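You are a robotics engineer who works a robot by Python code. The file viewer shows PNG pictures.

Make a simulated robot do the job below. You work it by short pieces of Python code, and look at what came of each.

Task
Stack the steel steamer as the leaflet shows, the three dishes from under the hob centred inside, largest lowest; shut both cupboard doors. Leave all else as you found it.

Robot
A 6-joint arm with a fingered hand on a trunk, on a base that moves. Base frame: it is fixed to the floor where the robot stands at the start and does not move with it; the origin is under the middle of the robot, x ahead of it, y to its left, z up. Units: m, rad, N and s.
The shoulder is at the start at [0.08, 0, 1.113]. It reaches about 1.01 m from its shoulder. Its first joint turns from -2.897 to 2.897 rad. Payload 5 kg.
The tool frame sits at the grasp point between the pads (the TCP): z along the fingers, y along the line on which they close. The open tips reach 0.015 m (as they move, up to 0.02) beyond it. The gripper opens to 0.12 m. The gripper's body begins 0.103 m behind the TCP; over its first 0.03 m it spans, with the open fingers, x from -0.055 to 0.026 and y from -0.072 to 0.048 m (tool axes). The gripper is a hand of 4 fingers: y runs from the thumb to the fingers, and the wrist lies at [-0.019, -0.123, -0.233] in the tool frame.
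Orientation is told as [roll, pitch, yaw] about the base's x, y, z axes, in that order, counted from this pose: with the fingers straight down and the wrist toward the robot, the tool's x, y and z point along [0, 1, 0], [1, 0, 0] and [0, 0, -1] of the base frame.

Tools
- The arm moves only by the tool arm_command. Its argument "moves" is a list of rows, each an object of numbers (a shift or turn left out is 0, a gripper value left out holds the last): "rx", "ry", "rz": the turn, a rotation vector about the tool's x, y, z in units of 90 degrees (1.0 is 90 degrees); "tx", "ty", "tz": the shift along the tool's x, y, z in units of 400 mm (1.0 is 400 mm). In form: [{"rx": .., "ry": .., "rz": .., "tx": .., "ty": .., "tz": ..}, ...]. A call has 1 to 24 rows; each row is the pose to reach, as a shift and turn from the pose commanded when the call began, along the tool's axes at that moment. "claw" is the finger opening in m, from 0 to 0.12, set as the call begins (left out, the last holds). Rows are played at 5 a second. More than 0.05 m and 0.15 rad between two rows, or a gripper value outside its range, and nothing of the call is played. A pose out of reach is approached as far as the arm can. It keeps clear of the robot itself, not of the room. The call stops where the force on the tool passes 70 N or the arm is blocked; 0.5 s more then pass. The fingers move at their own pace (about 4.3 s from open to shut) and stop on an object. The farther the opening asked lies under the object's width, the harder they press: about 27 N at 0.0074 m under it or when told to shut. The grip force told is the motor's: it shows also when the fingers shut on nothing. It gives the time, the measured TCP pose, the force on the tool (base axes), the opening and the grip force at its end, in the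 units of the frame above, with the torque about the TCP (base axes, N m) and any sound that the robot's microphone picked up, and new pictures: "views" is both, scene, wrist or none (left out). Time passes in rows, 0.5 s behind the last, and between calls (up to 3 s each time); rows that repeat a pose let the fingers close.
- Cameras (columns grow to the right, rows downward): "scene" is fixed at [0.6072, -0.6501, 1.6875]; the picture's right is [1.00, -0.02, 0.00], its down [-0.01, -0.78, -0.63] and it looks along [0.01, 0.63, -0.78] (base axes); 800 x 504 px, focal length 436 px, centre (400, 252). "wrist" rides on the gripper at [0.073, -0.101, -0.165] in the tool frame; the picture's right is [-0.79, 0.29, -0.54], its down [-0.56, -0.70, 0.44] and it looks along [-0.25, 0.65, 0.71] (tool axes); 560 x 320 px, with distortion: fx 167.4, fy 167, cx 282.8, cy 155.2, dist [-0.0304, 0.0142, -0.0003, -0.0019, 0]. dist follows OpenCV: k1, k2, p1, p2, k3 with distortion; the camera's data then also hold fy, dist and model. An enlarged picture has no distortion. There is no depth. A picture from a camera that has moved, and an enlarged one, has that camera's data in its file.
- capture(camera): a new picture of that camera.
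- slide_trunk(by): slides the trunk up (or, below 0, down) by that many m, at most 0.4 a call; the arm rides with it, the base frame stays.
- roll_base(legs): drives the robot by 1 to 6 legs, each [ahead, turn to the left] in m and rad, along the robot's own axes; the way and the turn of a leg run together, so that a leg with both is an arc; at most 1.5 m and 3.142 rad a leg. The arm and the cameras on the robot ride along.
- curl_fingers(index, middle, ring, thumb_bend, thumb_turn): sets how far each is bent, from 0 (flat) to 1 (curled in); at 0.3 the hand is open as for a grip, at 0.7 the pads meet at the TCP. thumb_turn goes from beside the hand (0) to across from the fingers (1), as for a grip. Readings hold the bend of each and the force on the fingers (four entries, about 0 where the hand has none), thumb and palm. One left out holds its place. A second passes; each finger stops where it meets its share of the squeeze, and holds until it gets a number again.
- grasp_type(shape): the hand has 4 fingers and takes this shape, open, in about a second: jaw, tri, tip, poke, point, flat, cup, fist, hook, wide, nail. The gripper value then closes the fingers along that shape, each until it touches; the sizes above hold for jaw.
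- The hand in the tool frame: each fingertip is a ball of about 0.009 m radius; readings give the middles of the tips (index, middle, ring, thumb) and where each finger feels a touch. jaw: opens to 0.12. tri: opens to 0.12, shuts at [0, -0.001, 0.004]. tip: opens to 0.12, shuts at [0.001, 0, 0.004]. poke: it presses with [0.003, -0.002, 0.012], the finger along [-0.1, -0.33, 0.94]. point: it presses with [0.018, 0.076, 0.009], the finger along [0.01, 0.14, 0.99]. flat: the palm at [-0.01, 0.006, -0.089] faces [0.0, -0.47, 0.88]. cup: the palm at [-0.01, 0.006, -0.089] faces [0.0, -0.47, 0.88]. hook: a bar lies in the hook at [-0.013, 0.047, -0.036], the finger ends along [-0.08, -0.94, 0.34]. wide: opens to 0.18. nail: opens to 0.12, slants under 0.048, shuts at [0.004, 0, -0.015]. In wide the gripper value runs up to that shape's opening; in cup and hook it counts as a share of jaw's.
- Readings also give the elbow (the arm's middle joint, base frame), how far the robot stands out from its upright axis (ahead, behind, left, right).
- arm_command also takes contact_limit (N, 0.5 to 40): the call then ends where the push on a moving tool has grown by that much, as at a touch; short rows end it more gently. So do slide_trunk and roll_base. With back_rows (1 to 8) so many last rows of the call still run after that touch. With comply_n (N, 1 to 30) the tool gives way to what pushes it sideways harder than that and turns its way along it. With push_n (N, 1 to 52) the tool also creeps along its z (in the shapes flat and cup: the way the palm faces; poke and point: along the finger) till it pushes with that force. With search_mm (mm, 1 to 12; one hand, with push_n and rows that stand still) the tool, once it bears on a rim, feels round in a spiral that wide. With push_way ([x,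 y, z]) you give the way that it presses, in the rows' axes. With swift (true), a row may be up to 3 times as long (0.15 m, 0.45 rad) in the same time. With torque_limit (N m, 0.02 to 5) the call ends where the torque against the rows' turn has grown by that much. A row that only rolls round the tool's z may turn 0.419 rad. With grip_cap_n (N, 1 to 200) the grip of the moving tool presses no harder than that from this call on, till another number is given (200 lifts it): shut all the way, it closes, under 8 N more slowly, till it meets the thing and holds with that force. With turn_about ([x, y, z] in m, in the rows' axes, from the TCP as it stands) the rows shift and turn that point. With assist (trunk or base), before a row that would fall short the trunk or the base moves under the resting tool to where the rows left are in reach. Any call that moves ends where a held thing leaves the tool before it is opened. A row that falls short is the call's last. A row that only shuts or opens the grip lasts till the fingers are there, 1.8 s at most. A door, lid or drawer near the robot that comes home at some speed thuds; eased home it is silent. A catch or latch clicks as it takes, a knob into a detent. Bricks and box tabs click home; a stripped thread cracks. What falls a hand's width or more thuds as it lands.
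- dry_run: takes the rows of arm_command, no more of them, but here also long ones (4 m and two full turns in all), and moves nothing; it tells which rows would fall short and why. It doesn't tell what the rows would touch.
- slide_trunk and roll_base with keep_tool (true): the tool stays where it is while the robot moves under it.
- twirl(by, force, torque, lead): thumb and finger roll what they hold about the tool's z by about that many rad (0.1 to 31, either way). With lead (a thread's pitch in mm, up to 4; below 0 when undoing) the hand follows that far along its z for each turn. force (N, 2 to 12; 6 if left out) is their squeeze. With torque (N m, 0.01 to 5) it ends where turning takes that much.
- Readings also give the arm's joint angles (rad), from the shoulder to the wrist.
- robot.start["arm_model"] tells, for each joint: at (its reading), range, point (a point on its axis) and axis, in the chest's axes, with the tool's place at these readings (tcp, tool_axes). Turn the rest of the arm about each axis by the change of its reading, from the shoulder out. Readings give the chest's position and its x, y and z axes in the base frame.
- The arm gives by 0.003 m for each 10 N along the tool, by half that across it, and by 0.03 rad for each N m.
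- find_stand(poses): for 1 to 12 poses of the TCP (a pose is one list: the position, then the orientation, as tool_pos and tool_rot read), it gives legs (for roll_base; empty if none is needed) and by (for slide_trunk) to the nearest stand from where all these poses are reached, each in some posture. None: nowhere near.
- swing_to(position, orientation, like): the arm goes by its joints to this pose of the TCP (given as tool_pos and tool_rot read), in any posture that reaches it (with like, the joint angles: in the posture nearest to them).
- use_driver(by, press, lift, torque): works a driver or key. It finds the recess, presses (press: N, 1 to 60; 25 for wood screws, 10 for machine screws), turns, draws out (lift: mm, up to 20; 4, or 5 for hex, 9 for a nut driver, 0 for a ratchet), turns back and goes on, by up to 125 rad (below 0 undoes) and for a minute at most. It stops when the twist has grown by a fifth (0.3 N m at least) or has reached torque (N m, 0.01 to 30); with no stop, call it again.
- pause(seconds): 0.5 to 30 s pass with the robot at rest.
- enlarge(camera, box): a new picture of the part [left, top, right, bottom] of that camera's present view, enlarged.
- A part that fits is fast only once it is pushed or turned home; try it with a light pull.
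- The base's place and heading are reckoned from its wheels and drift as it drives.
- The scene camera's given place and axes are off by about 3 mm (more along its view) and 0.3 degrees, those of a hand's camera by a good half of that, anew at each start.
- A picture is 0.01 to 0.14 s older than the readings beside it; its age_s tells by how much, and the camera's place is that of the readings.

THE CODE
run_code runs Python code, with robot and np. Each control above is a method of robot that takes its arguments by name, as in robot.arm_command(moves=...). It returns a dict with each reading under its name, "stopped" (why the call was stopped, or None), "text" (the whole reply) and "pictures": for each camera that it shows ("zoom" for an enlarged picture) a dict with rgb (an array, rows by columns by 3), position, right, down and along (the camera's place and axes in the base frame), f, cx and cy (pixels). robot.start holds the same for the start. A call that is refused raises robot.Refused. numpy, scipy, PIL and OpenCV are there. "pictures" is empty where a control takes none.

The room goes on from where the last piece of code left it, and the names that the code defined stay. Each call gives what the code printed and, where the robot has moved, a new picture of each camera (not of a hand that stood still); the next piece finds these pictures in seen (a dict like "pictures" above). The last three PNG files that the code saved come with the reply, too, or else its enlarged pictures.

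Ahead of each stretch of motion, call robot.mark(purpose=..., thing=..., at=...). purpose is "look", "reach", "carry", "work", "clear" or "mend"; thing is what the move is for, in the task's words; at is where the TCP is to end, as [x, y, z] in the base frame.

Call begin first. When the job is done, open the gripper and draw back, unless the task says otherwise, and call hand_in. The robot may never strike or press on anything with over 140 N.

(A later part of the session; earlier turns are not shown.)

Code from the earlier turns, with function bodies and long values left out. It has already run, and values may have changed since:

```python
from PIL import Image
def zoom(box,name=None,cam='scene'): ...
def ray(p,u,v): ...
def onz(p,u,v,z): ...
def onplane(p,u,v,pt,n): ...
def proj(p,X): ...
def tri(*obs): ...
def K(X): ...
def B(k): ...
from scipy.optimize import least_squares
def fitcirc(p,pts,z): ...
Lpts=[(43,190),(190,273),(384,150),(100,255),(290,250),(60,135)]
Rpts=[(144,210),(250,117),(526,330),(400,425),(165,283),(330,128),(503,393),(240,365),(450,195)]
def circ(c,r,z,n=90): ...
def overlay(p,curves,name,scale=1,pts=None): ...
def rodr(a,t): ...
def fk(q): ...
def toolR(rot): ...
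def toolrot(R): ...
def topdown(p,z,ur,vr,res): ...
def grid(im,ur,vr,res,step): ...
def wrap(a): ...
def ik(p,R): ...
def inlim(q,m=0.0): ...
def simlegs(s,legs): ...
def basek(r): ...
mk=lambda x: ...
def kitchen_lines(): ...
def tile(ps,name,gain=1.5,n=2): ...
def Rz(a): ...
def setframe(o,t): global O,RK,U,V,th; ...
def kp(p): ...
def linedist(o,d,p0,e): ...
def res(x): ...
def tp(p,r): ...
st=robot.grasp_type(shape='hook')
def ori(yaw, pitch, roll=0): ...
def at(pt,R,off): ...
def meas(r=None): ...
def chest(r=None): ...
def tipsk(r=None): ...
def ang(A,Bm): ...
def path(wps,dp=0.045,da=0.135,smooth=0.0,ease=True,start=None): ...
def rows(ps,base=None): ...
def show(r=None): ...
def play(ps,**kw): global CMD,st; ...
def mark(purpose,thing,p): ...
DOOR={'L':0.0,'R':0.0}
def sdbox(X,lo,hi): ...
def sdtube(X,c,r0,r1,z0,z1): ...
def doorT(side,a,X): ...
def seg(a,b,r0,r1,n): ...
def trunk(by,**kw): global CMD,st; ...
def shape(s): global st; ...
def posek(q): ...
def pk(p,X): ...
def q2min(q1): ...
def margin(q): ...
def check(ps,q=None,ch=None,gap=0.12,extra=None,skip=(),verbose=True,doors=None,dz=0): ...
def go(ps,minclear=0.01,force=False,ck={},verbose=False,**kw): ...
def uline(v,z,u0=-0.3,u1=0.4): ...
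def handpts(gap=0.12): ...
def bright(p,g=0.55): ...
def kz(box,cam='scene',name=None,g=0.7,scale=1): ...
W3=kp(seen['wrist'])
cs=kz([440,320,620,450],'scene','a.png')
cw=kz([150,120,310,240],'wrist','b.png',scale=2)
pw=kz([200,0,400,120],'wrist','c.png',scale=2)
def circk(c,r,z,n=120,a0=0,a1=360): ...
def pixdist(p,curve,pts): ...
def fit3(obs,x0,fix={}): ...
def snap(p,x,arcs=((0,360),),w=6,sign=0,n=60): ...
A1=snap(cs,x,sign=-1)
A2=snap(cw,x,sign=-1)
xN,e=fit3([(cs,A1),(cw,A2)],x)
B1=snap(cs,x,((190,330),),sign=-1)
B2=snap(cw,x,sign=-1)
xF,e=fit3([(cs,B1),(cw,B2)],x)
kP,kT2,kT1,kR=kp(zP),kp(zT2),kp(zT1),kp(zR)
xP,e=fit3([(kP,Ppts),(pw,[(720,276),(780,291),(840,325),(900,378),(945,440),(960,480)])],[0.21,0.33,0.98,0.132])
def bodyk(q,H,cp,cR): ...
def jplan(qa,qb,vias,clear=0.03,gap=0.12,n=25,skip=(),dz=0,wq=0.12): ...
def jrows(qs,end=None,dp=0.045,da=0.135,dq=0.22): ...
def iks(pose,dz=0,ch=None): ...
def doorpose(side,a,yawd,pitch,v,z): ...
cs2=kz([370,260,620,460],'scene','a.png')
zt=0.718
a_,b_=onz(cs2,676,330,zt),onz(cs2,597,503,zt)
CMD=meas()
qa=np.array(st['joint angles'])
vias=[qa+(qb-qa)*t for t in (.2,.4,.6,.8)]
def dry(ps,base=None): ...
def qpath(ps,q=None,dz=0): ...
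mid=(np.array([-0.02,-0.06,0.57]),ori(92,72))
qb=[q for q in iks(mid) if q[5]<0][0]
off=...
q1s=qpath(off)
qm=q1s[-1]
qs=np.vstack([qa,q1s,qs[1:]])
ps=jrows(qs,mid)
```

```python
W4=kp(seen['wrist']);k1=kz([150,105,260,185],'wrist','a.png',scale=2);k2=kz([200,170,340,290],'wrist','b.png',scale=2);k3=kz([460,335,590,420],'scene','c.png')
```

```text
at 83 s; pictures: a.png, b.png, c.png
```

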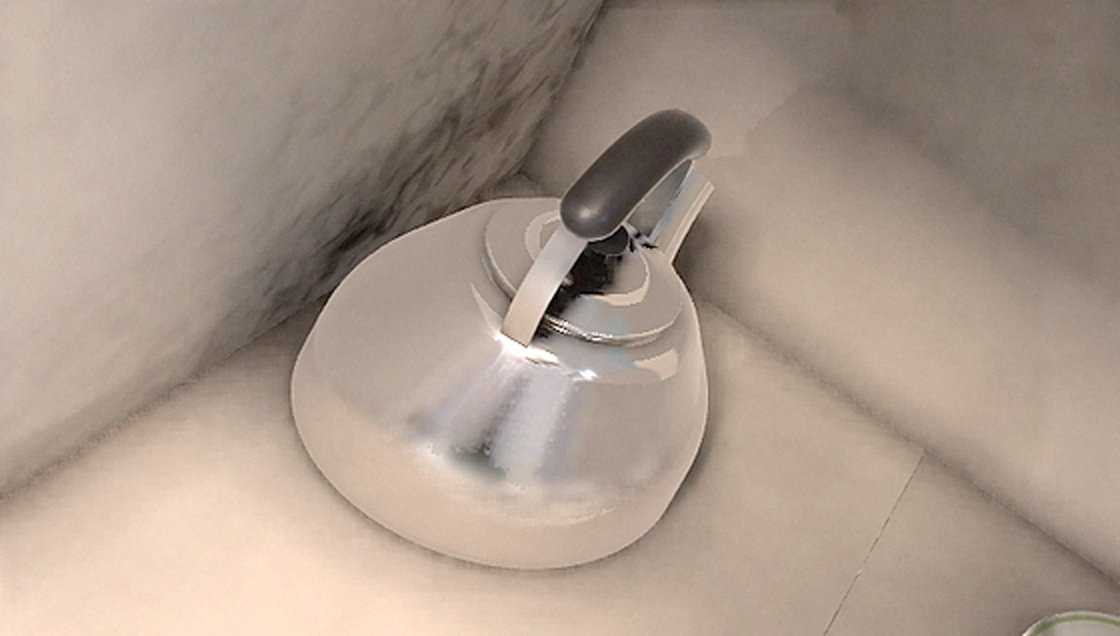

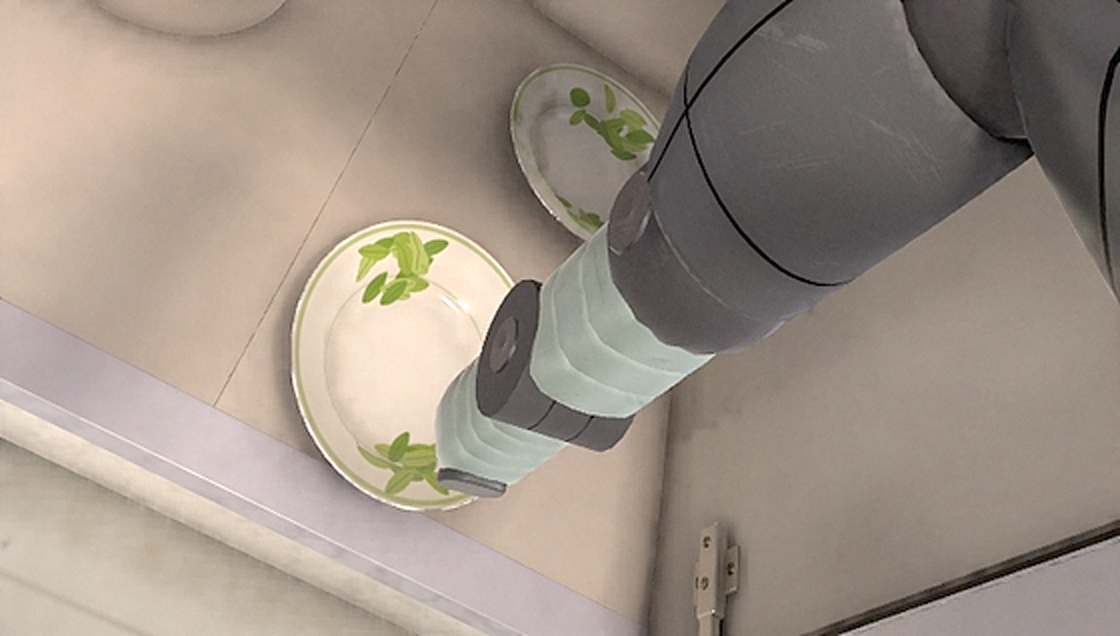

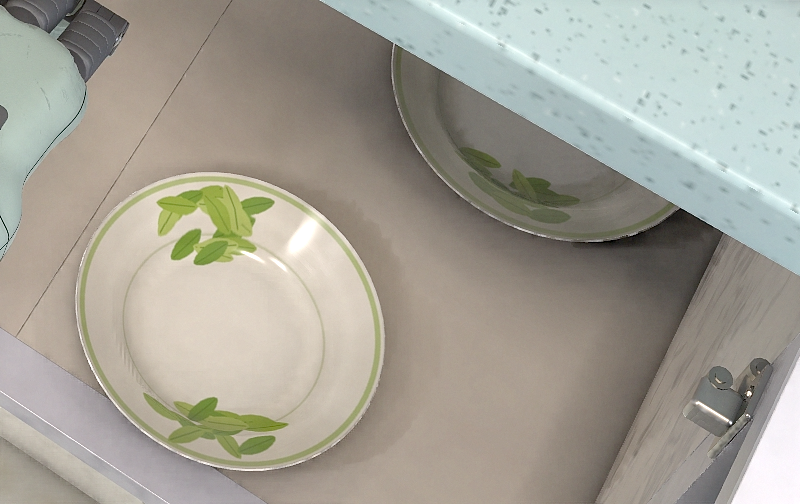

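```python
def fitline(obs,e,x0):
    e=np.array(e,float);idx=[i for i in range(3) if e[i]==0]
    def f(x):
        P=np.zeros(3);P[idx]=x
        return [linedist(*ray(p,*q),P,e) for p,qs in obs for q in qs]
    s=least_squares(f,x0);return s.x,np.round(s.fun,4)
print('seam',fitline([(k2,[(214,408),(435,0)]),(k1,[(922,452),(826,634)]),(cw,[(284,419),(590,264)]),(k3,[(17,336),(232,0)])],[0,1,0],[0,0.1]))
print('seam wrist only',fitline([(k2,[(214,408),(435,0)]),(k1,[(922,452),(826,634)]),(cw,[(284,419),(590,264)])],[0,1,0],[0,0.1]))
A3=[(291,365),(310,277),(360,230),(410,220),(470,242),(505,275),(310,440),(360,492),(420,510)]
print('near rim',fit3([(cw,A2),(k2,A3)],xN),fit3([(cs,A1),(k2,A3)],xN),fit3([(cs,A1),(cw,A2),(k2,A3)],xN))
B3=[(510,125),(522,80),(565,64),(620,82),(650,112),(525,180),(560,222)]
print('far rim',fit3([(cw,B2),(k2,B3)],xF),fit3([(cs,B1),(cw,B2),(k2,B3)],xF))
print('near inner ring',fit3([(k3,[(124,310),(140,270),(290,268),(324,340),(305,395),(140,375)]),(k2,[(325,360),(340,300),(440,288),(470,315),(345,425)]),(cw,[(367,440),(400,404),(490,440),(502,470),(480,502)])],[0.1,0.135,0.11,0.06]))
print('leaf',tri((k3,186,244),(k2,374,289),(cw,429,404)),tri((k3,211,251),(k2,394,293),(cw,443,413)))
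print('far leaf',tri((k2,580,98),(cw,656,365)),tri((k2,577,118),(cw,651,381)))
print('sill back',fitline([(k2,[(0,298),(640,634)]),(cw,[(269,405),(500,635)]),(k3,[(0,326),(265,503)])],[1,0,0],[0.05,0.11]))
```

```text
seam (array([-0.003 ,  0.1038]), array([-0.0018,  0.001 ,  0.0016, -0.0011, -0.0003, -0.    ,  0.0001,  0.0005]))
seam wrist only (array([-0.0029,  0.1036]), array([-0.0017,  0.0011,  0.0017, -0.001 , -0.0002,  0.0001]))
near rim (array([0.1021, 0.1323, 0.1396, 0.0945]), np.float64(0.0012947505833775367)) (array([0.1008, 0.1358, 0.1354, 0.0946]), np.float64(0.0010156457445823141)) (array([0.1011, 0.1353, 0.1365, 0.0947]), np.float64(0.0011789811536749844))
far rim (array([0.2023, 0.3901, 0.1388, 0.1033]), np.float64(0.0010053152202977218)) (array([0.202 , 0.393 , 0.1368, 0.1035]), np.float64(0.0011459449279993769))
near inner ring (array([0.1005, 0.1375, 0.1109, 0.0618]), np.float64(0.0011433920478535304))
leaf (array([0.0563, 0.1697, 0.115 ]), [0.0019340487146163846, 0.00167098423725618, 0.0003392522394697431]) (array([0.0713, 0.1751, 0.1141]), [0.002028844500226193, 0.001639380905709855, 0.0007229213155757509])
far leaf (array([0.1701, 0.45  , 0.1288]), [0.0004867724866271867, 0.0004867724866270142]) (array([0.1793, 0.4388, 0.1143]), [0.00036784921478950715, 0.0003678492147897687])
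sill back (array([0.0578, 0.1044]), array([-0.0004, -0.0042,  0.001 , -0.0004,  0.0026,  0.0014]))
at 83 s; pictures: none, as the robot has not moved
```

```python
overlay(bright(W3,0.5),[],'a.png',2)
k4=kz([220,0,440,140],'wrist','b.png',g=0.5,scale=2);k5=kz([375,265,495,375],'scene','c.png',g=0.6)
```

```text
at 83 s; pictures: a.png, b.png, c.png
```

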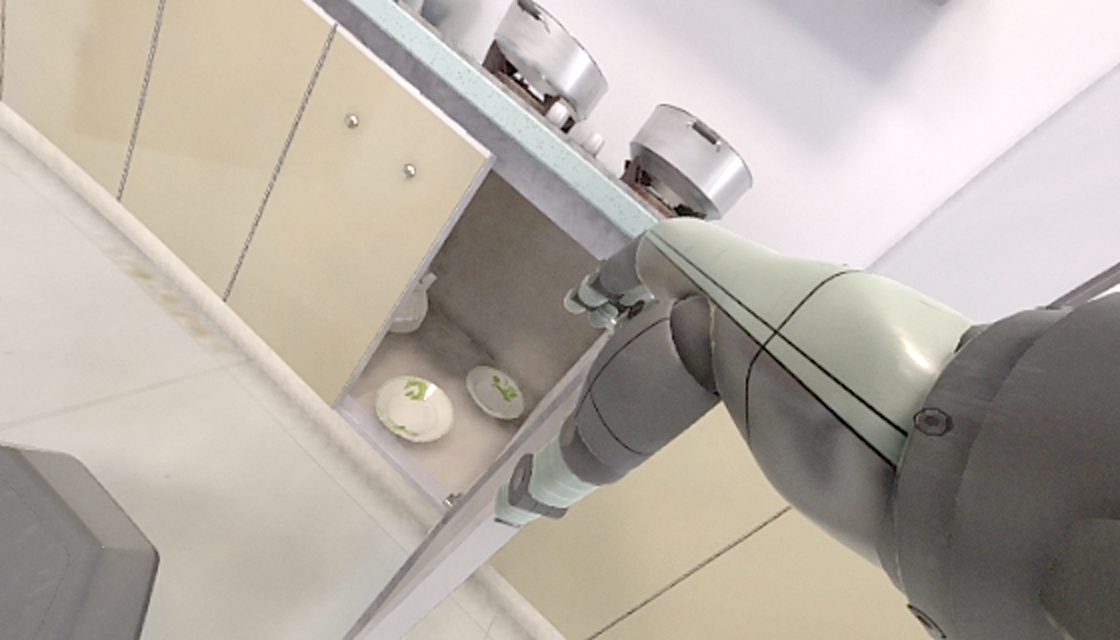

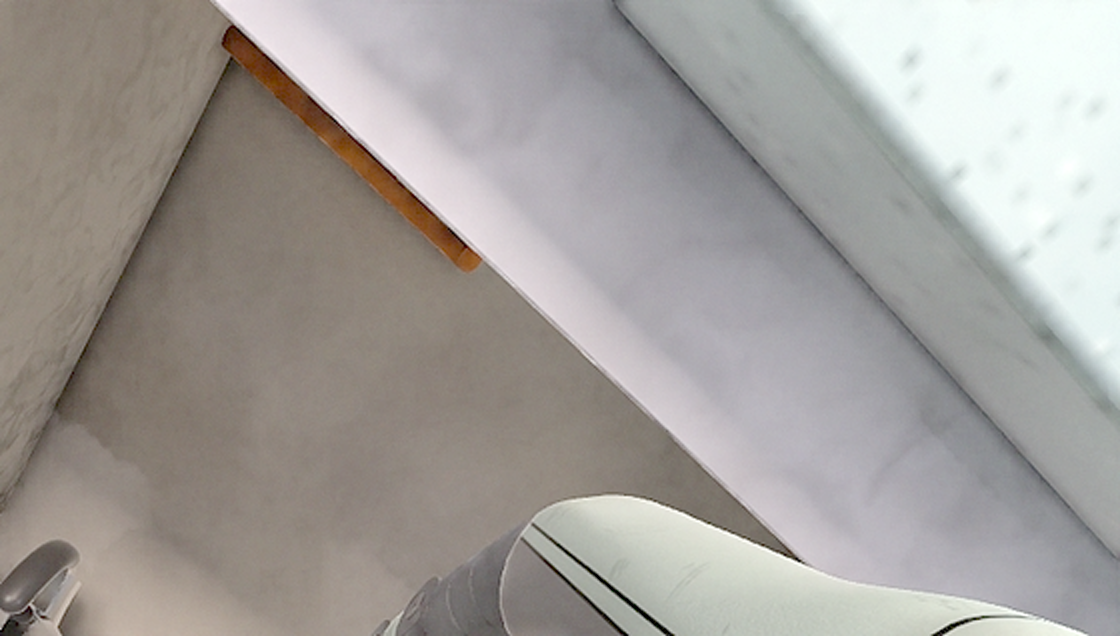

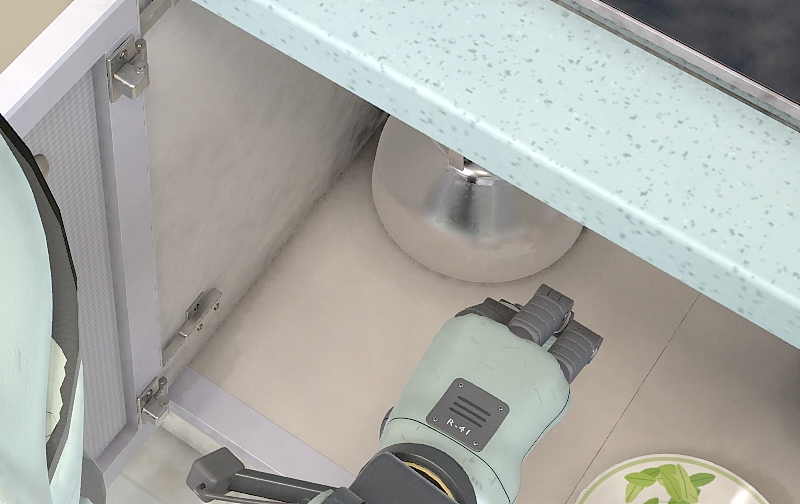

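```python
print(onz(k1,520,175,0.104),onz(k1,0,497,0.104),onz(k1,922,452,0.104),onz(k1,710,300,0.104),k1['position'])
overlay(k1,[circk((-0.265,0.50),0.055,0.155),circk((-0.2165,0.356),0.098,0.115)],'a.png')
overlay(cw,[circk((-0.265,0.50),0.055,0.155),circk((-0.2165,0.356),0.098,0.115)],'b.png')
import os;print(sorted(os.listdir('.')))
im=Image.open('005_zoom.png');im.crop((380,90,600,290)).resize((1100,1000),Image.BICUBIC).save('c.png')
```

```text
[-0.3321  0.5616  0.104 ] [-0.3359  0.1755  0.104 ] [-0.0046  0.5607  0.104 ] [-0.1864  0.5668  0.104 ] [-0.0893 -0.2099  0.6932]
['.link', '.mark', '.new', '.shown', 'a.png', 'b.png', 'c.png', 'now.json', 'pics', 'printed.txt']
Traceback (most recent call last):
  File "code50", line 5, in <module>
    im=Image.open('005_zoom.png');im.crop((380,90,600,290)).resize((1100,1000),Image.BICUBIC).save('c.png')
FileNotFoundError: [Errno 2] No such file or directory: '005_zoom.png'
at 83 s; pictures: a.png, b.png
```

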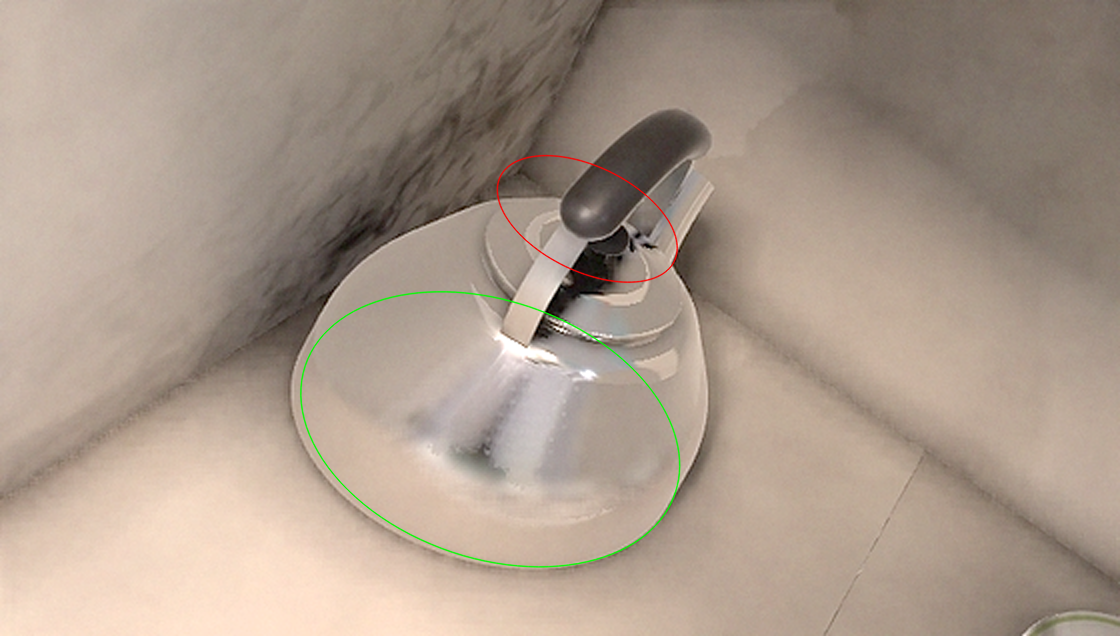

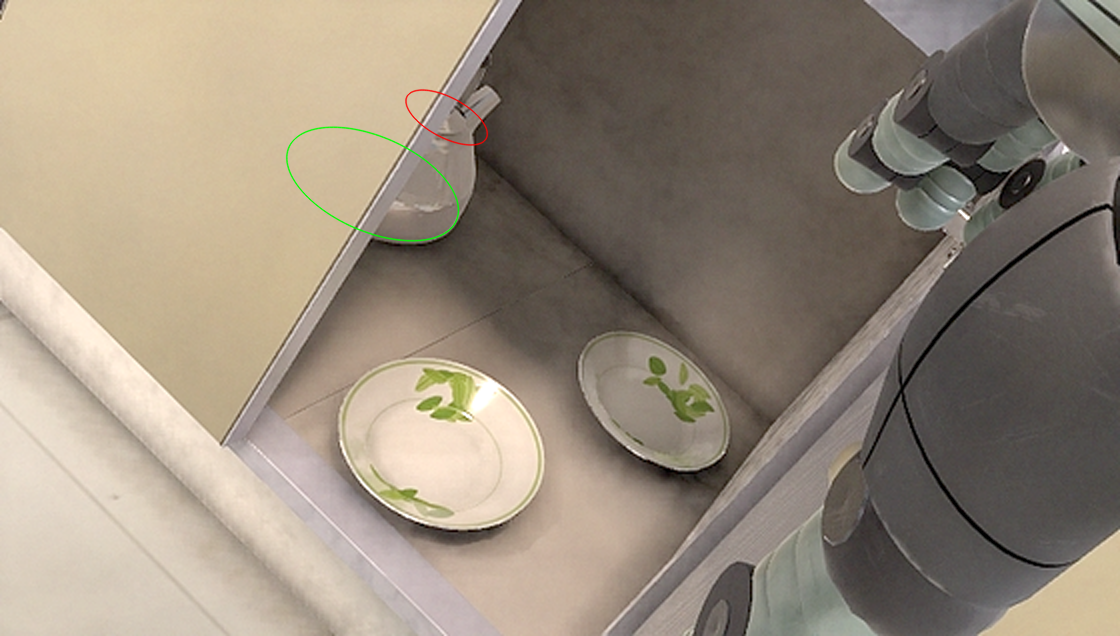

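```python
print(sorted(os.listdir('pics'))[:20])
im=Image.open('pics/005_zoom.png');im.crop((390,90,690,300)).resize((1200,840),Image.BICUBIC).point(lambda v:min(255,v*2)).save('a.png')
x=cs2['rgb'][60:380,100:480].astype(float);x=np.clip((x-120)*3.0,0,255).astype(np.uint8);Image.fromarray(x).resize((1140,960),Image.BICUBIC).save('b.png')
k6=kz([690,215,800,480],'scene','c.png',scale=2)
```

```text
['000_scene.json', '000_scene.png', '000_wrist.json', '000_wrist.png', '001_scene.json', '001_scene.png', '001_wrist.json', '001_wrist.png', '002_zoom.json', '002_zoom.png', '003_zoom.json', '003_zoom.png', '004_zoom.json', '004_zoom.png', '005_zoom.json', '005_zoom.png', '006_zoom.json', '006_zoom.png', '007_zoom.json', '007_zoom.png']
at 83 s; pictures: a.png, b.png, c.png
```

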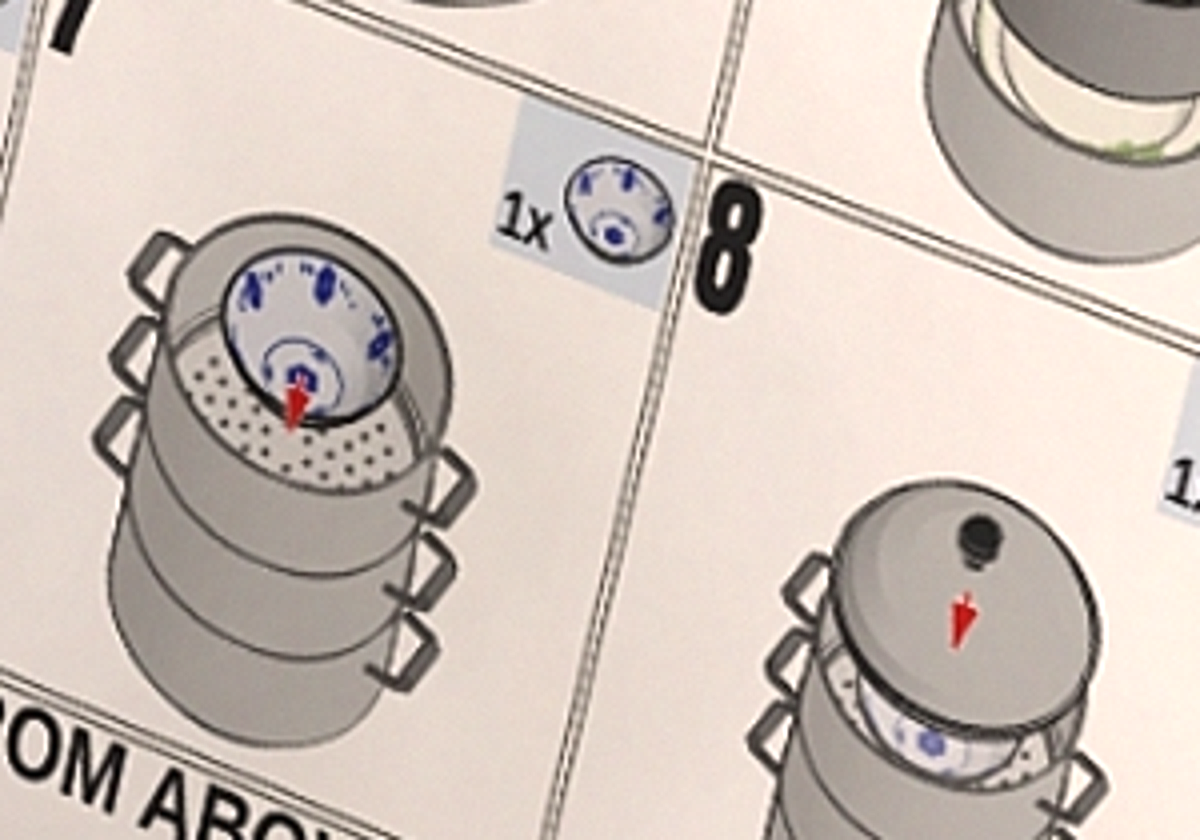

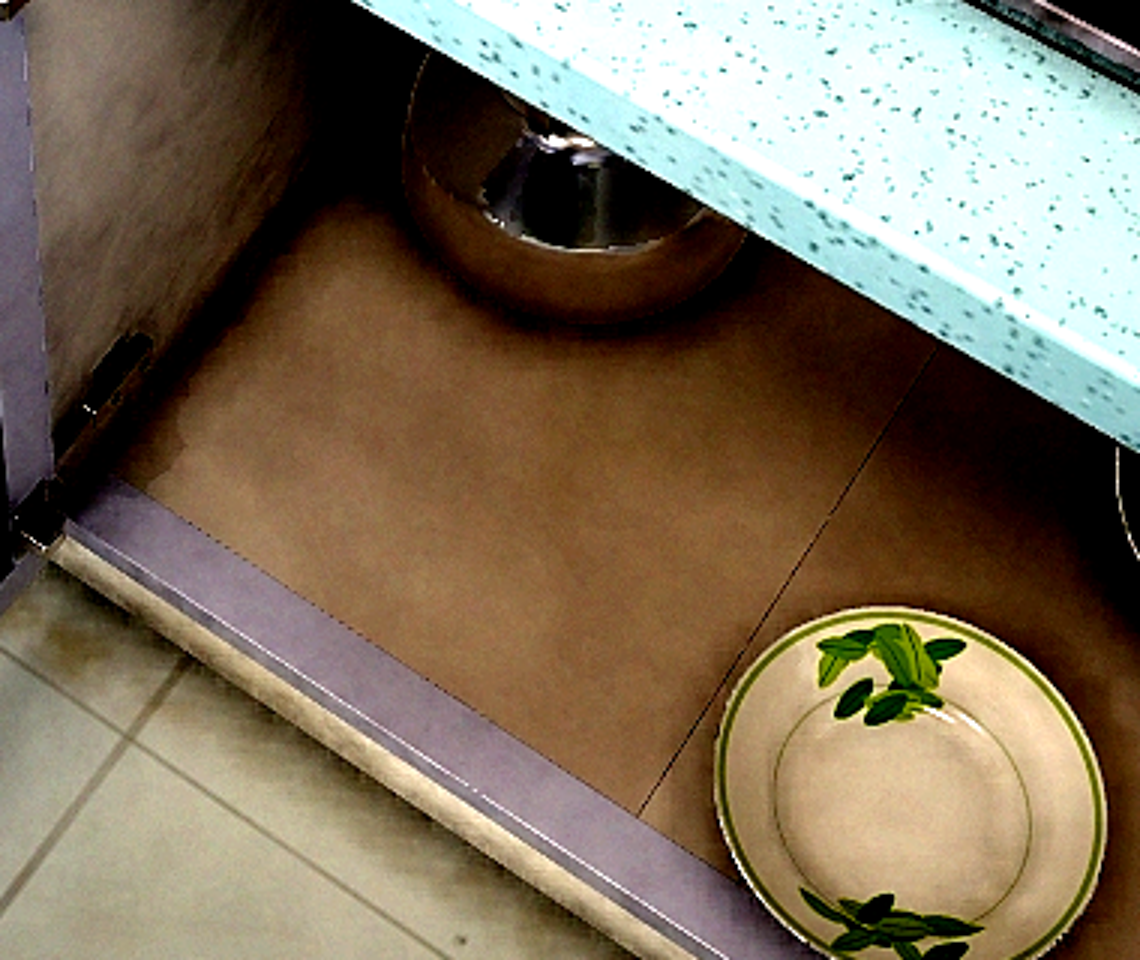

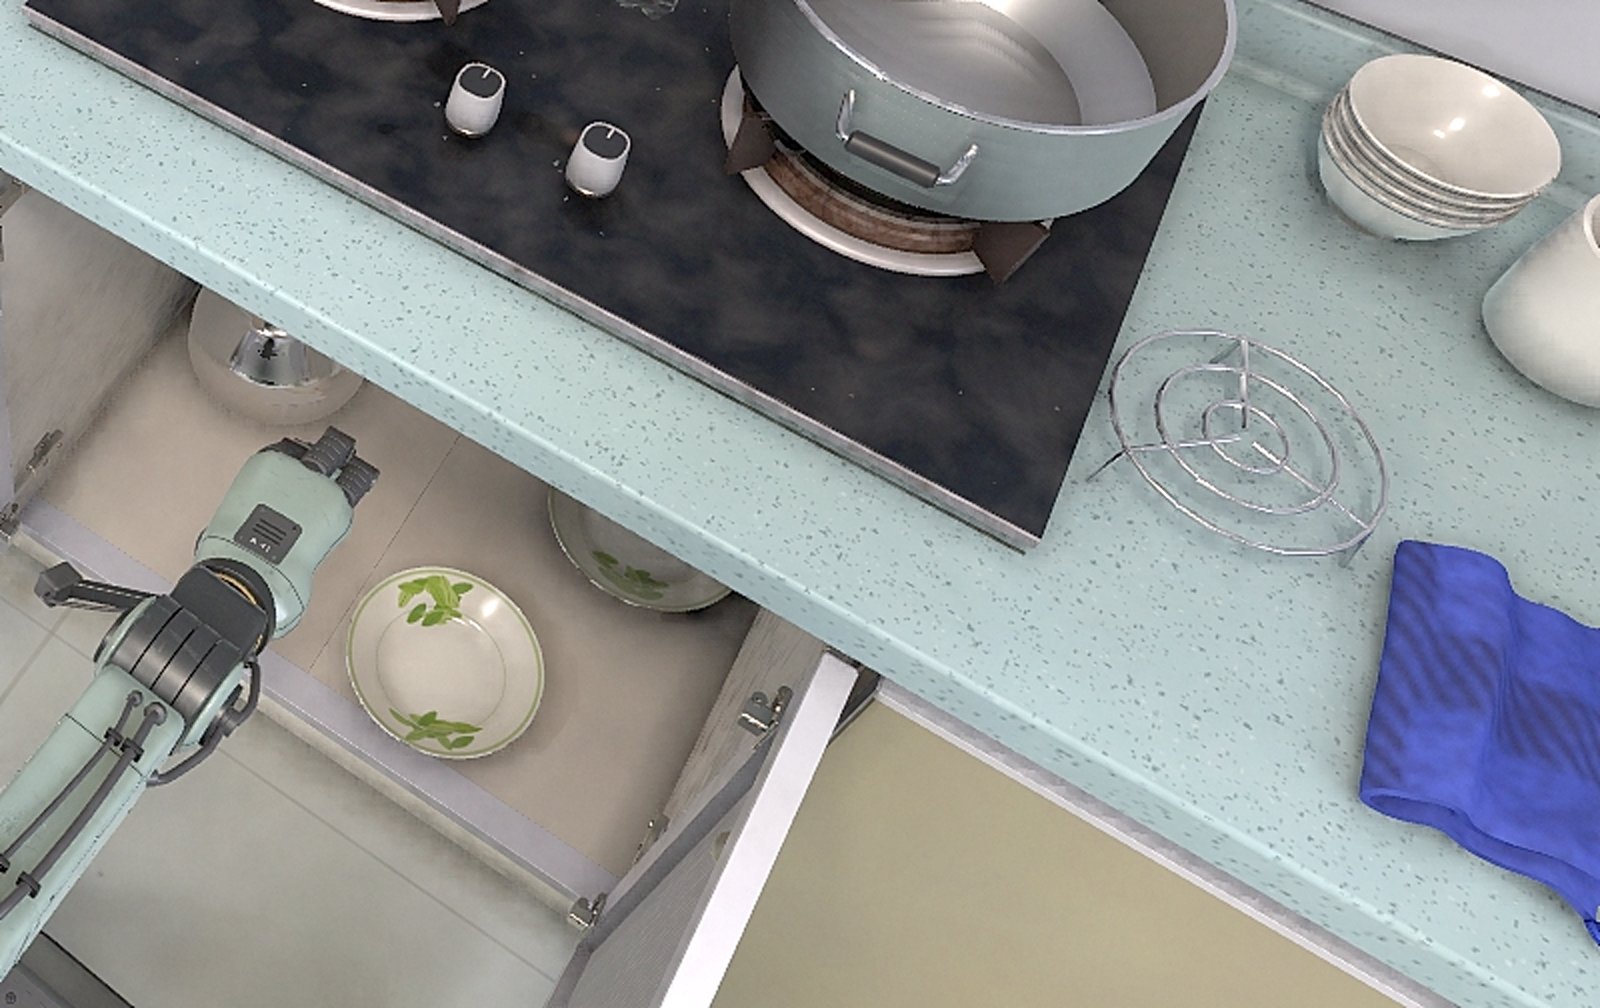

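```python
PP=snap(kP,xP,w=5);xPs,e=fit3([(kP,PP)],xP,{2:0.985});print('pot rim scene',xPs,e)
print('shoulder',fit3([(kP,[(146,165),(190,149),(240,145),(350,172),(440,232),(470,280),(478,310)])],[0.21,0.32,0.91,0.12],{0:xPs[0],1:xPs[1]}))
print('floor',fit3([(kP,[(168,213),(200,202),(240,198),(330,222),(390,272),(412,322)])],[0.21,0.32,0.88,0.09],{0:xPs[0],1:xPs[1]}))
for nm,pts in [('outer',Rpts),('mid',[(208,222),(290,166),(400,215),(457,305),(385,369),(290,335),(222,277)]),('inner',[(272,245),(310,217),(370,243),(391,285),(360,311),(300,287)])]:
    print(nm,fit3([(kR,pts)],[0.45,0.2,0.837,0.05],{2:0.837}))
print('lid',fit3([(kT1,Lpts)],[-0.88,0.14,0.81,0.13],{3:0.133}))
for q in [(200,115),(192,80)]: print([onz(kT1,*q,z) for z in (0.84,0.85,0.86,0.87,0.88)])
CMD=meas()
via=(np.array([0.33,0.01,1.02]),ori(52,75))
ps=path([(np.array([0.06,-0.13,0.66]),ori(70,82)),(np.array([0.17,-0.13,0.82]),ori(58,85)),via],smooth=1.5);o=check(ps);print(dry(ps))
```

```text
pot rim scene [0.2107 0.3207 0.985  0.1305] 0.0014224529484003175
shoulder (array([0.2107, 0.3207, 0.9038, 0.1281]), np.float64(0.0015780393103708395))
floor (array([0.2107, 0.3207, 0.8775, 0.0971]), np.float64(0.0017117750340013699))
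outer (array([0.449 , 0.2033, 0.837 , 0.0723]), np.float64(0.0003663975389687006))
mid (array([0.449 , 0.203 , 0.837 , 0.0471]), np.float64(0.0008140163210655231))
inner (array([ 0.4493,  0.204 ,  0.837 , -0.0222]), np.float64(0.0004291660959013999))
lid (array([-0.8903,  0.149 ,  0.8023,  0.133 ]), np.float64(0.0014382941839670435))
[array([-0.8987,  0.1531,  0.84  ]), array([-0.886 ,  0.1446,  0.85  ]), array([-0.8733,  0.136 ,  0.86  ]), array([-0.8607,  0.1274,  0.87  ]), array([-0.848 ,  0.1188,  0.88  ])]
[array([-0.9387,  0.182 ,  0.84  ]), array([-0.9255,  0.1731,  0.85  ]), array([-0.9124,  0.1642,  0.86  ]), array([-0.8992,  0.1553,  0.87  ]), array([-0.8861,  0.1464,  0.88  ])]
0 [-0.007 -0.072  0.585] [-0.02 -0.28  1.63 -0.02 -0.41  0.04] lim 0.00 step 0.15 rail 0.065 top 0.081
1 [ 0.019 -0.093  0.615] [ 0.01 -0.33  1.79 -0.14 -0.58  0.19] lim -0.05 step 0.17 top 0.068 rail 0.072
2 [ 0.045 -0.11   0.647] [ 0.05 -0.36  1.93 -0.18 -0.75  0.26] lim -0.08 step 0.17 top 0.055 rail 0.083
3 [ 0.072 -0.121  0.681] [ 0.11 -0.37  2.05 -0.18 -0.9   0.26] lim -0.09 step 0.15 top 0.043 rail 0.093
4 [ 0.098 -0.127  0.717] [ 0.18 -0.35  2.15 -0.16 -1.04  0.23] lim -0.07 step 0.14 top 0.041 rail 0.100
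5 [ 0.124 -0.128  0.753] [ 0.25 -0.31  2.23 -0.13 -1.18  0.19] lim -0.03 step 0.14 top 0.037 rail 0.101
6 [ 0.15  -0.124  0.79 ] [ 0.32 -0.24  2.3  -0.11 -1.31  0.15] lim 0.04 step 0.13 top 0.034 rail 0.104
7 [ 0.176 -0.114  0.825] [ 0.37 -0.15  2.33 -0.1  -1.43  0.12] lim 0.13 step 0.12 top 0.031 rail 0.112
8 [ 0.202 -0.099  0.859] [ 0.42 -0.05  2.34 -0.09 -1.52  0.09] lim 0.22 step 0.10 top 0.048 rail 0.125
9 [ 0.227 -0.08   0.891] [ 0.45  0.05  2.33 -0.08 -1.59  0.08] lim 0.24 step 0.10 top 0.078 rail 0.143
10 [ 0.251 -0.059  0.922] [ 0.47  0.15  2.3  -0.08 -1.63  0.07] lim 0.27 step 0.10 top 0.110 rail 0.167
11 [ 0.276 -0.037  0.952] [ 0.49  0.26  2.26 -0.08 -1.67  0.06] lim 0.31 step 0.10 top 0.137 pot 0.175
12 [ 0.301 -0.016  0.983] [ 0.51  0.36  2.2  -0.08 -1.68  0.05] lim 0.32 step 0.10 top 0.154 pot 0.165
13 [0.32  0.001 1.008] [ 0.53  0.43  2.15 -0.08 -1.69  0.05] lim 0.32 step 0.08 pot 0.163 top 0.171
14 [0.33 0.01 1.02] [ 0.53  0.47  2.12 -0.08 -1.69  0.05] lim 0.32 step 0.04 pot 0.164 top 0.181
would fall short: row 2, 3, 4, 5, 6, 7, 8, 9, 10, 11, 12, 13, 14, 15 (row 2: the arm would meet the robot's body; short by 0.021 m and 0.052 rad; another posture of the arm reaches the last pose; with assist the robot looks for a place from which the rows are in reach)
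at 83 s; pictures: scene, wrist
```

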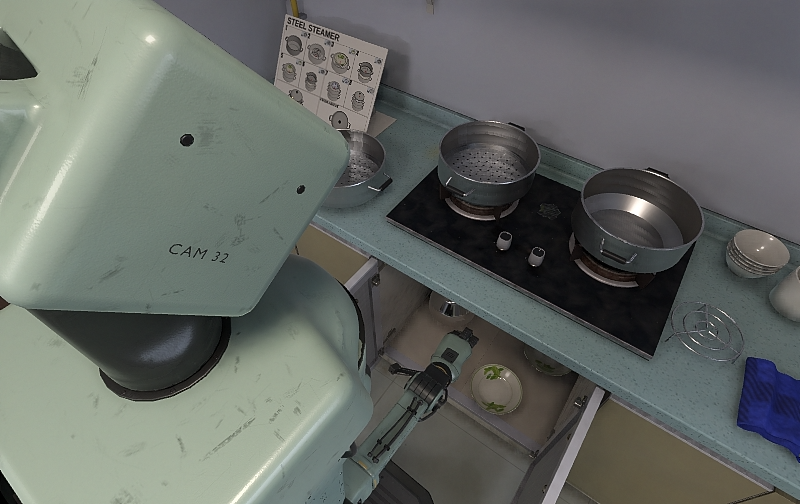

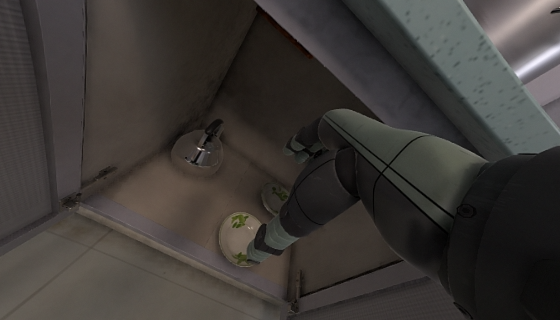

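```python
def go(ps,minclear=0.012,ck={},verbose=False,minlim=0.0,**kw):
    o=check(ps,verbose=False,**ck);t=dry(ps)
    bad=min(x[1] for x in o)<minclear or min(x[2] for x in o)<minlim or 'every row' not in t
    print('rows',len(ps),'clear %.3f lim %.2f step %.2f'%(min(x[1] for x in o),min(x[2] for x in o),max(x[3] for x in o)),t)
    if verbose or bad: check(ps,**ck)
    if bad: raise RuntimeError('path not clear; nothing moved')
    return play(ps,**kw)
ps=path([(np.array([0.09,-0.07,0.60]),ori(72,80)),(np.array([0.18,-0.11,0.69]),ori(58,88)),(np.array([0.21,-0.115,0.84]),ori(54,88)),via],smooth=1.3)
mark('reach','steamer rack',[0.449,0.203,0.84])
go(ps,minclear=0.02)
```

```text
rows 16 clear 0.021 lim 0.03 step 0.15 every row is in reach
t 86.8 stop: None | p [0.3282 0.0156 1.0214] err mm [-1.8  5.6  1.4] deg [-0.4   0.03 -0.14] F [ 0.4  0.2 -0.2] T [-0.    0.02  0.  ] gap 0.1175 grip 0.1 ff [0.0, 0.0, 0.0, 0.1, 0.0, 0.1] q [0.52, 0.483, 0.0, 2.108, -0.093, -1.693, 0.058] chest z 1.2882
   > joints allow a turn about the tool's z of: [1.047, -1.396]
at 87 s; pictures: scene, wrist
```

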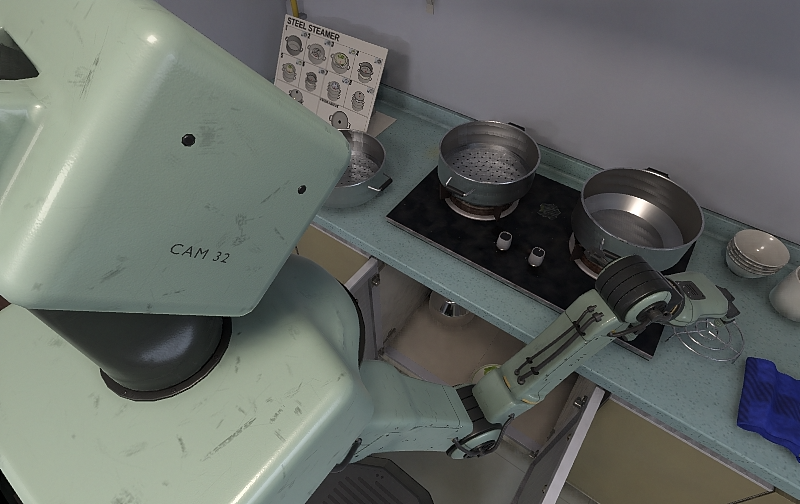

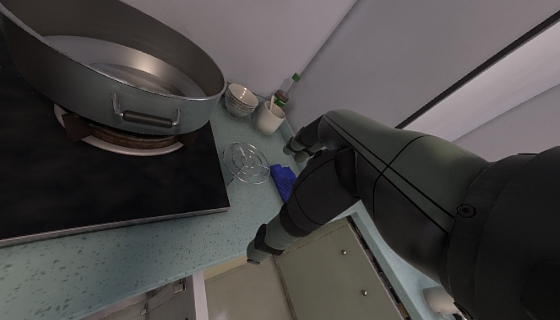

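```python
CMD=meas();W5=kp(seen['wrist'])
r1=kz([200,135,300,192],'wrist','a.png',scale=2);r2=kz([200,60,340,150],'wrist',None);r3=kz([330,195,500,320],'wrist',None);tile([r2,r3],'b.png',1,1)
r4=kz([0,0,240,150],'wrist','c.png',scale=2)
```

```text
tile 560 318
at 87 s; pictures: a.png, b.png, c.png
```

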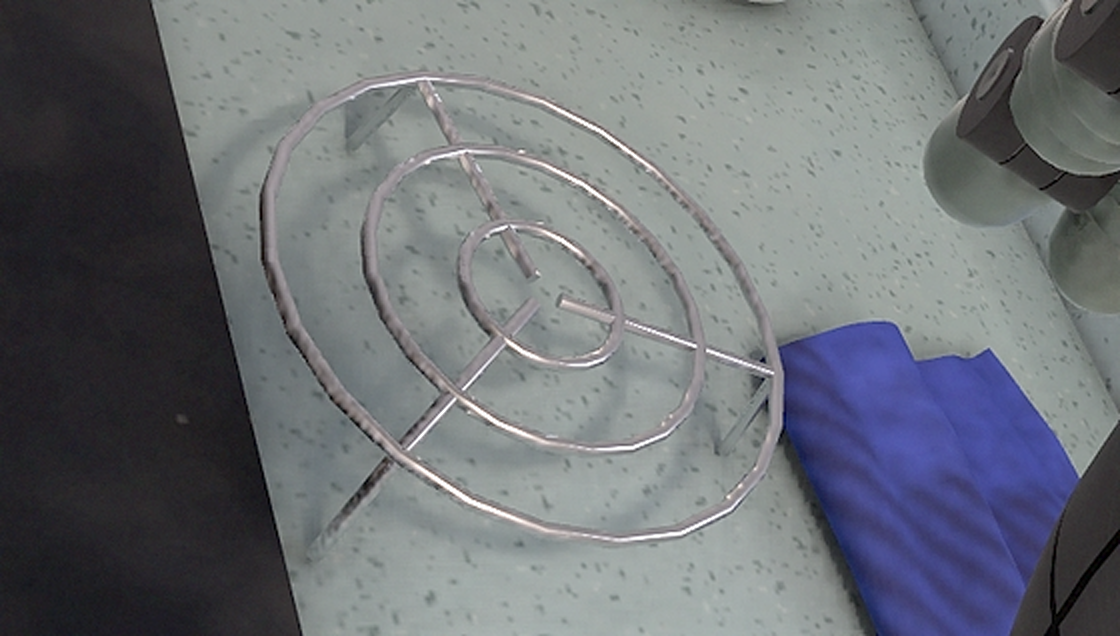

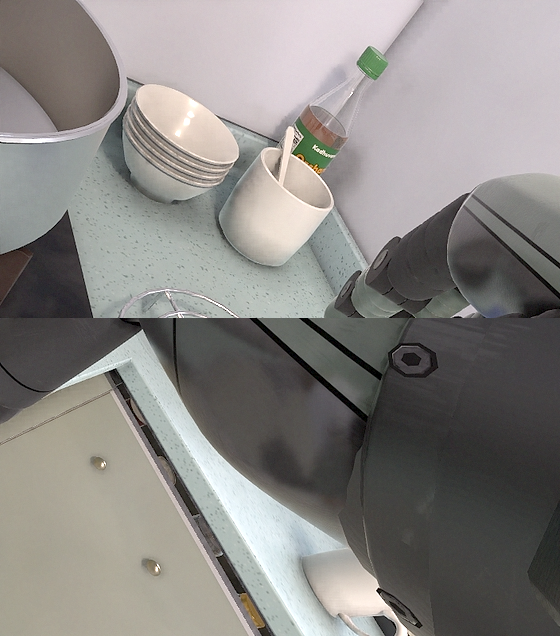

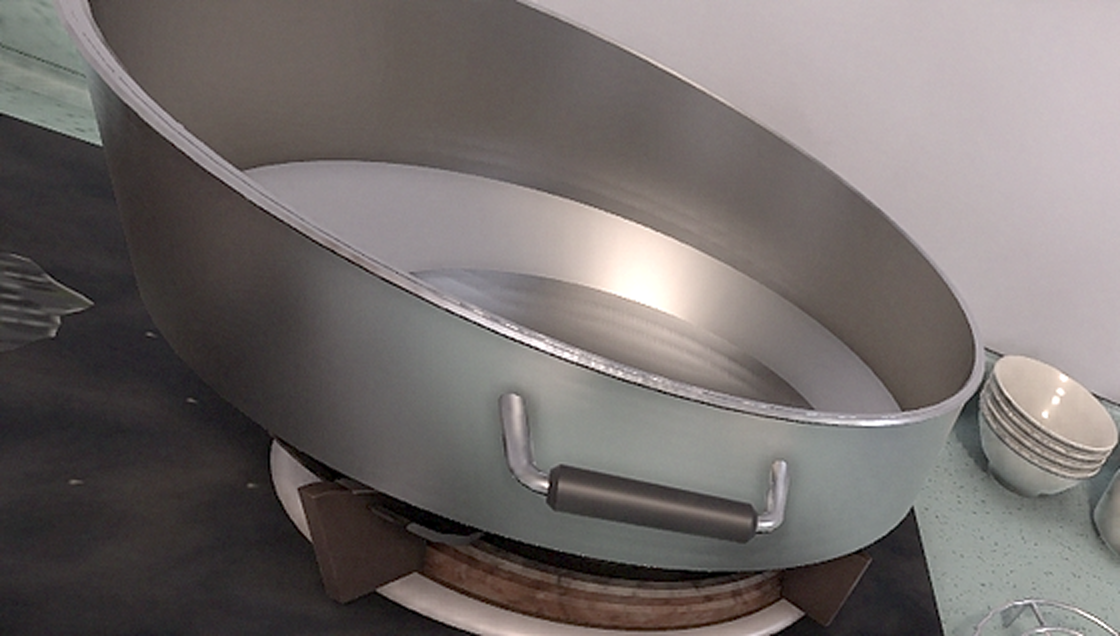

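```python
R2=[(268,225),(300,130),(360,88),(430,78),(540,103),(650,168),(735,265),(778,375),(765,460),(700,522),(620,540),(510,516),(400,453),(310,352)]
print('rack stereo',fit3([(kR,Rpts),(r1,R2)],[0.45,0.2,0.837,0.07]))
print('rack wrist',fit3([(r1,R2)],[0.45,0.2,0.837,0.07],{3:0.0723}))
F=np.array([onz(r1,*q,0.801) for q in [(312,552),(352,147),(722,452)]]);print(F,F.mean(0))
P2=[(62,0),(95,68),(160,137),(250,203),(400,286),(550,353),(700,402),(850,426),(930,418),(975,390),(984,350),(950,275),(880,205),(760,112),(640,45),(540,0)]
print('pot stereo',fit3([(kP,PP),(r4,P2)],xP));print('pot wrist',fit3([(r4,P2)],xP,{3:0.1315}))
xPw,e=fit3([(r4,P2),(pw,[(720,276),(780,291),(840,325),(900,378),(945,440),(960,480)])],xP);print('two wrist views',xPw,e)
print('floor',fit3([(kP,[(168,213),(200,202),(240,198),(330,222),(390,272),(412,322)]),(r4,[(415,273),(500,268),(620,292),(720,335),(808,402)])],[0.21,0.32,0.88,0.09]))
print('floor wrist',fit3([(r4,[(415,273),(500,268),(620,292),(720,335),(808,402)])],[0.21,0.32,0.88,0.09],{0:xPw[0],1:xPw[1]}))
print('shoulder',fit3([(kP,[(146,165),(190,149),(240,145),(350,172),(440,232),(470,280),(478,310)]),(r4,[(243,170),(340,160),(470,174),(620,215),(760,280),(860,355),(900,408)])],[0.21,0.32,0.91,0.12]))
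print('handle',tri((kP,245,359),(r4,652,503)))
g1=kz([345,212,385,262],'wrist',None,g=0.6);g2=kz([370,255,420,320],'wrist',None,g=0.6);tile([g1,g2],'a.png',1,1)
im=Image.open('a.png');im.resize((im.width*2,im.height*2),Image.BICUBIC).save('a.png')
```

```text
rack stereo (array([0.4491, 0.2006, 0.836 , 0.0716]), np.float64(0.0015036042887896547))
rack wrist (array([0.452 , 0.2026, 0.8318, 0.0723]), np.float64(0.0002681334904777104))
[[0.3897 0.1472 0.801 ]
 [0.4305 0.2732 0.801 ]
 [0.5204 0.1747 0.801 ]] [0.4469 0.1983 0.801 ]
pot stereo (array([0.2104, 0.3206, 0.9847, 0.131 ]), np.float64(0.0016879972541729653))
pot wrist (array([0.2093, 0.3163, 0.9855, 0.1315]), np.float64(0.0014608017804367017))
two wrist views [0.2096 0.3197 0.9837 0.1323] 0.001476154660874881
floor (array([0.2095, 0.3391, 0.8622, 0.0975]), np.float64(0.000825582607914133))
floor wrist (array([0.2096, 0.3197, 0.8795, 0.0888]), np.float64(0.00022408017678968034))
shoulder (array([0.2098, 0.3315, 0.8949, 0.1293]), np.float64(0.0008769522237971065))
handle (array([0.2107, 0.1859, 0.937 ]), [0.0004764070128977132, 0.0004764070128975796])
tile 560 318
at 87 s; pictures: a.png
```

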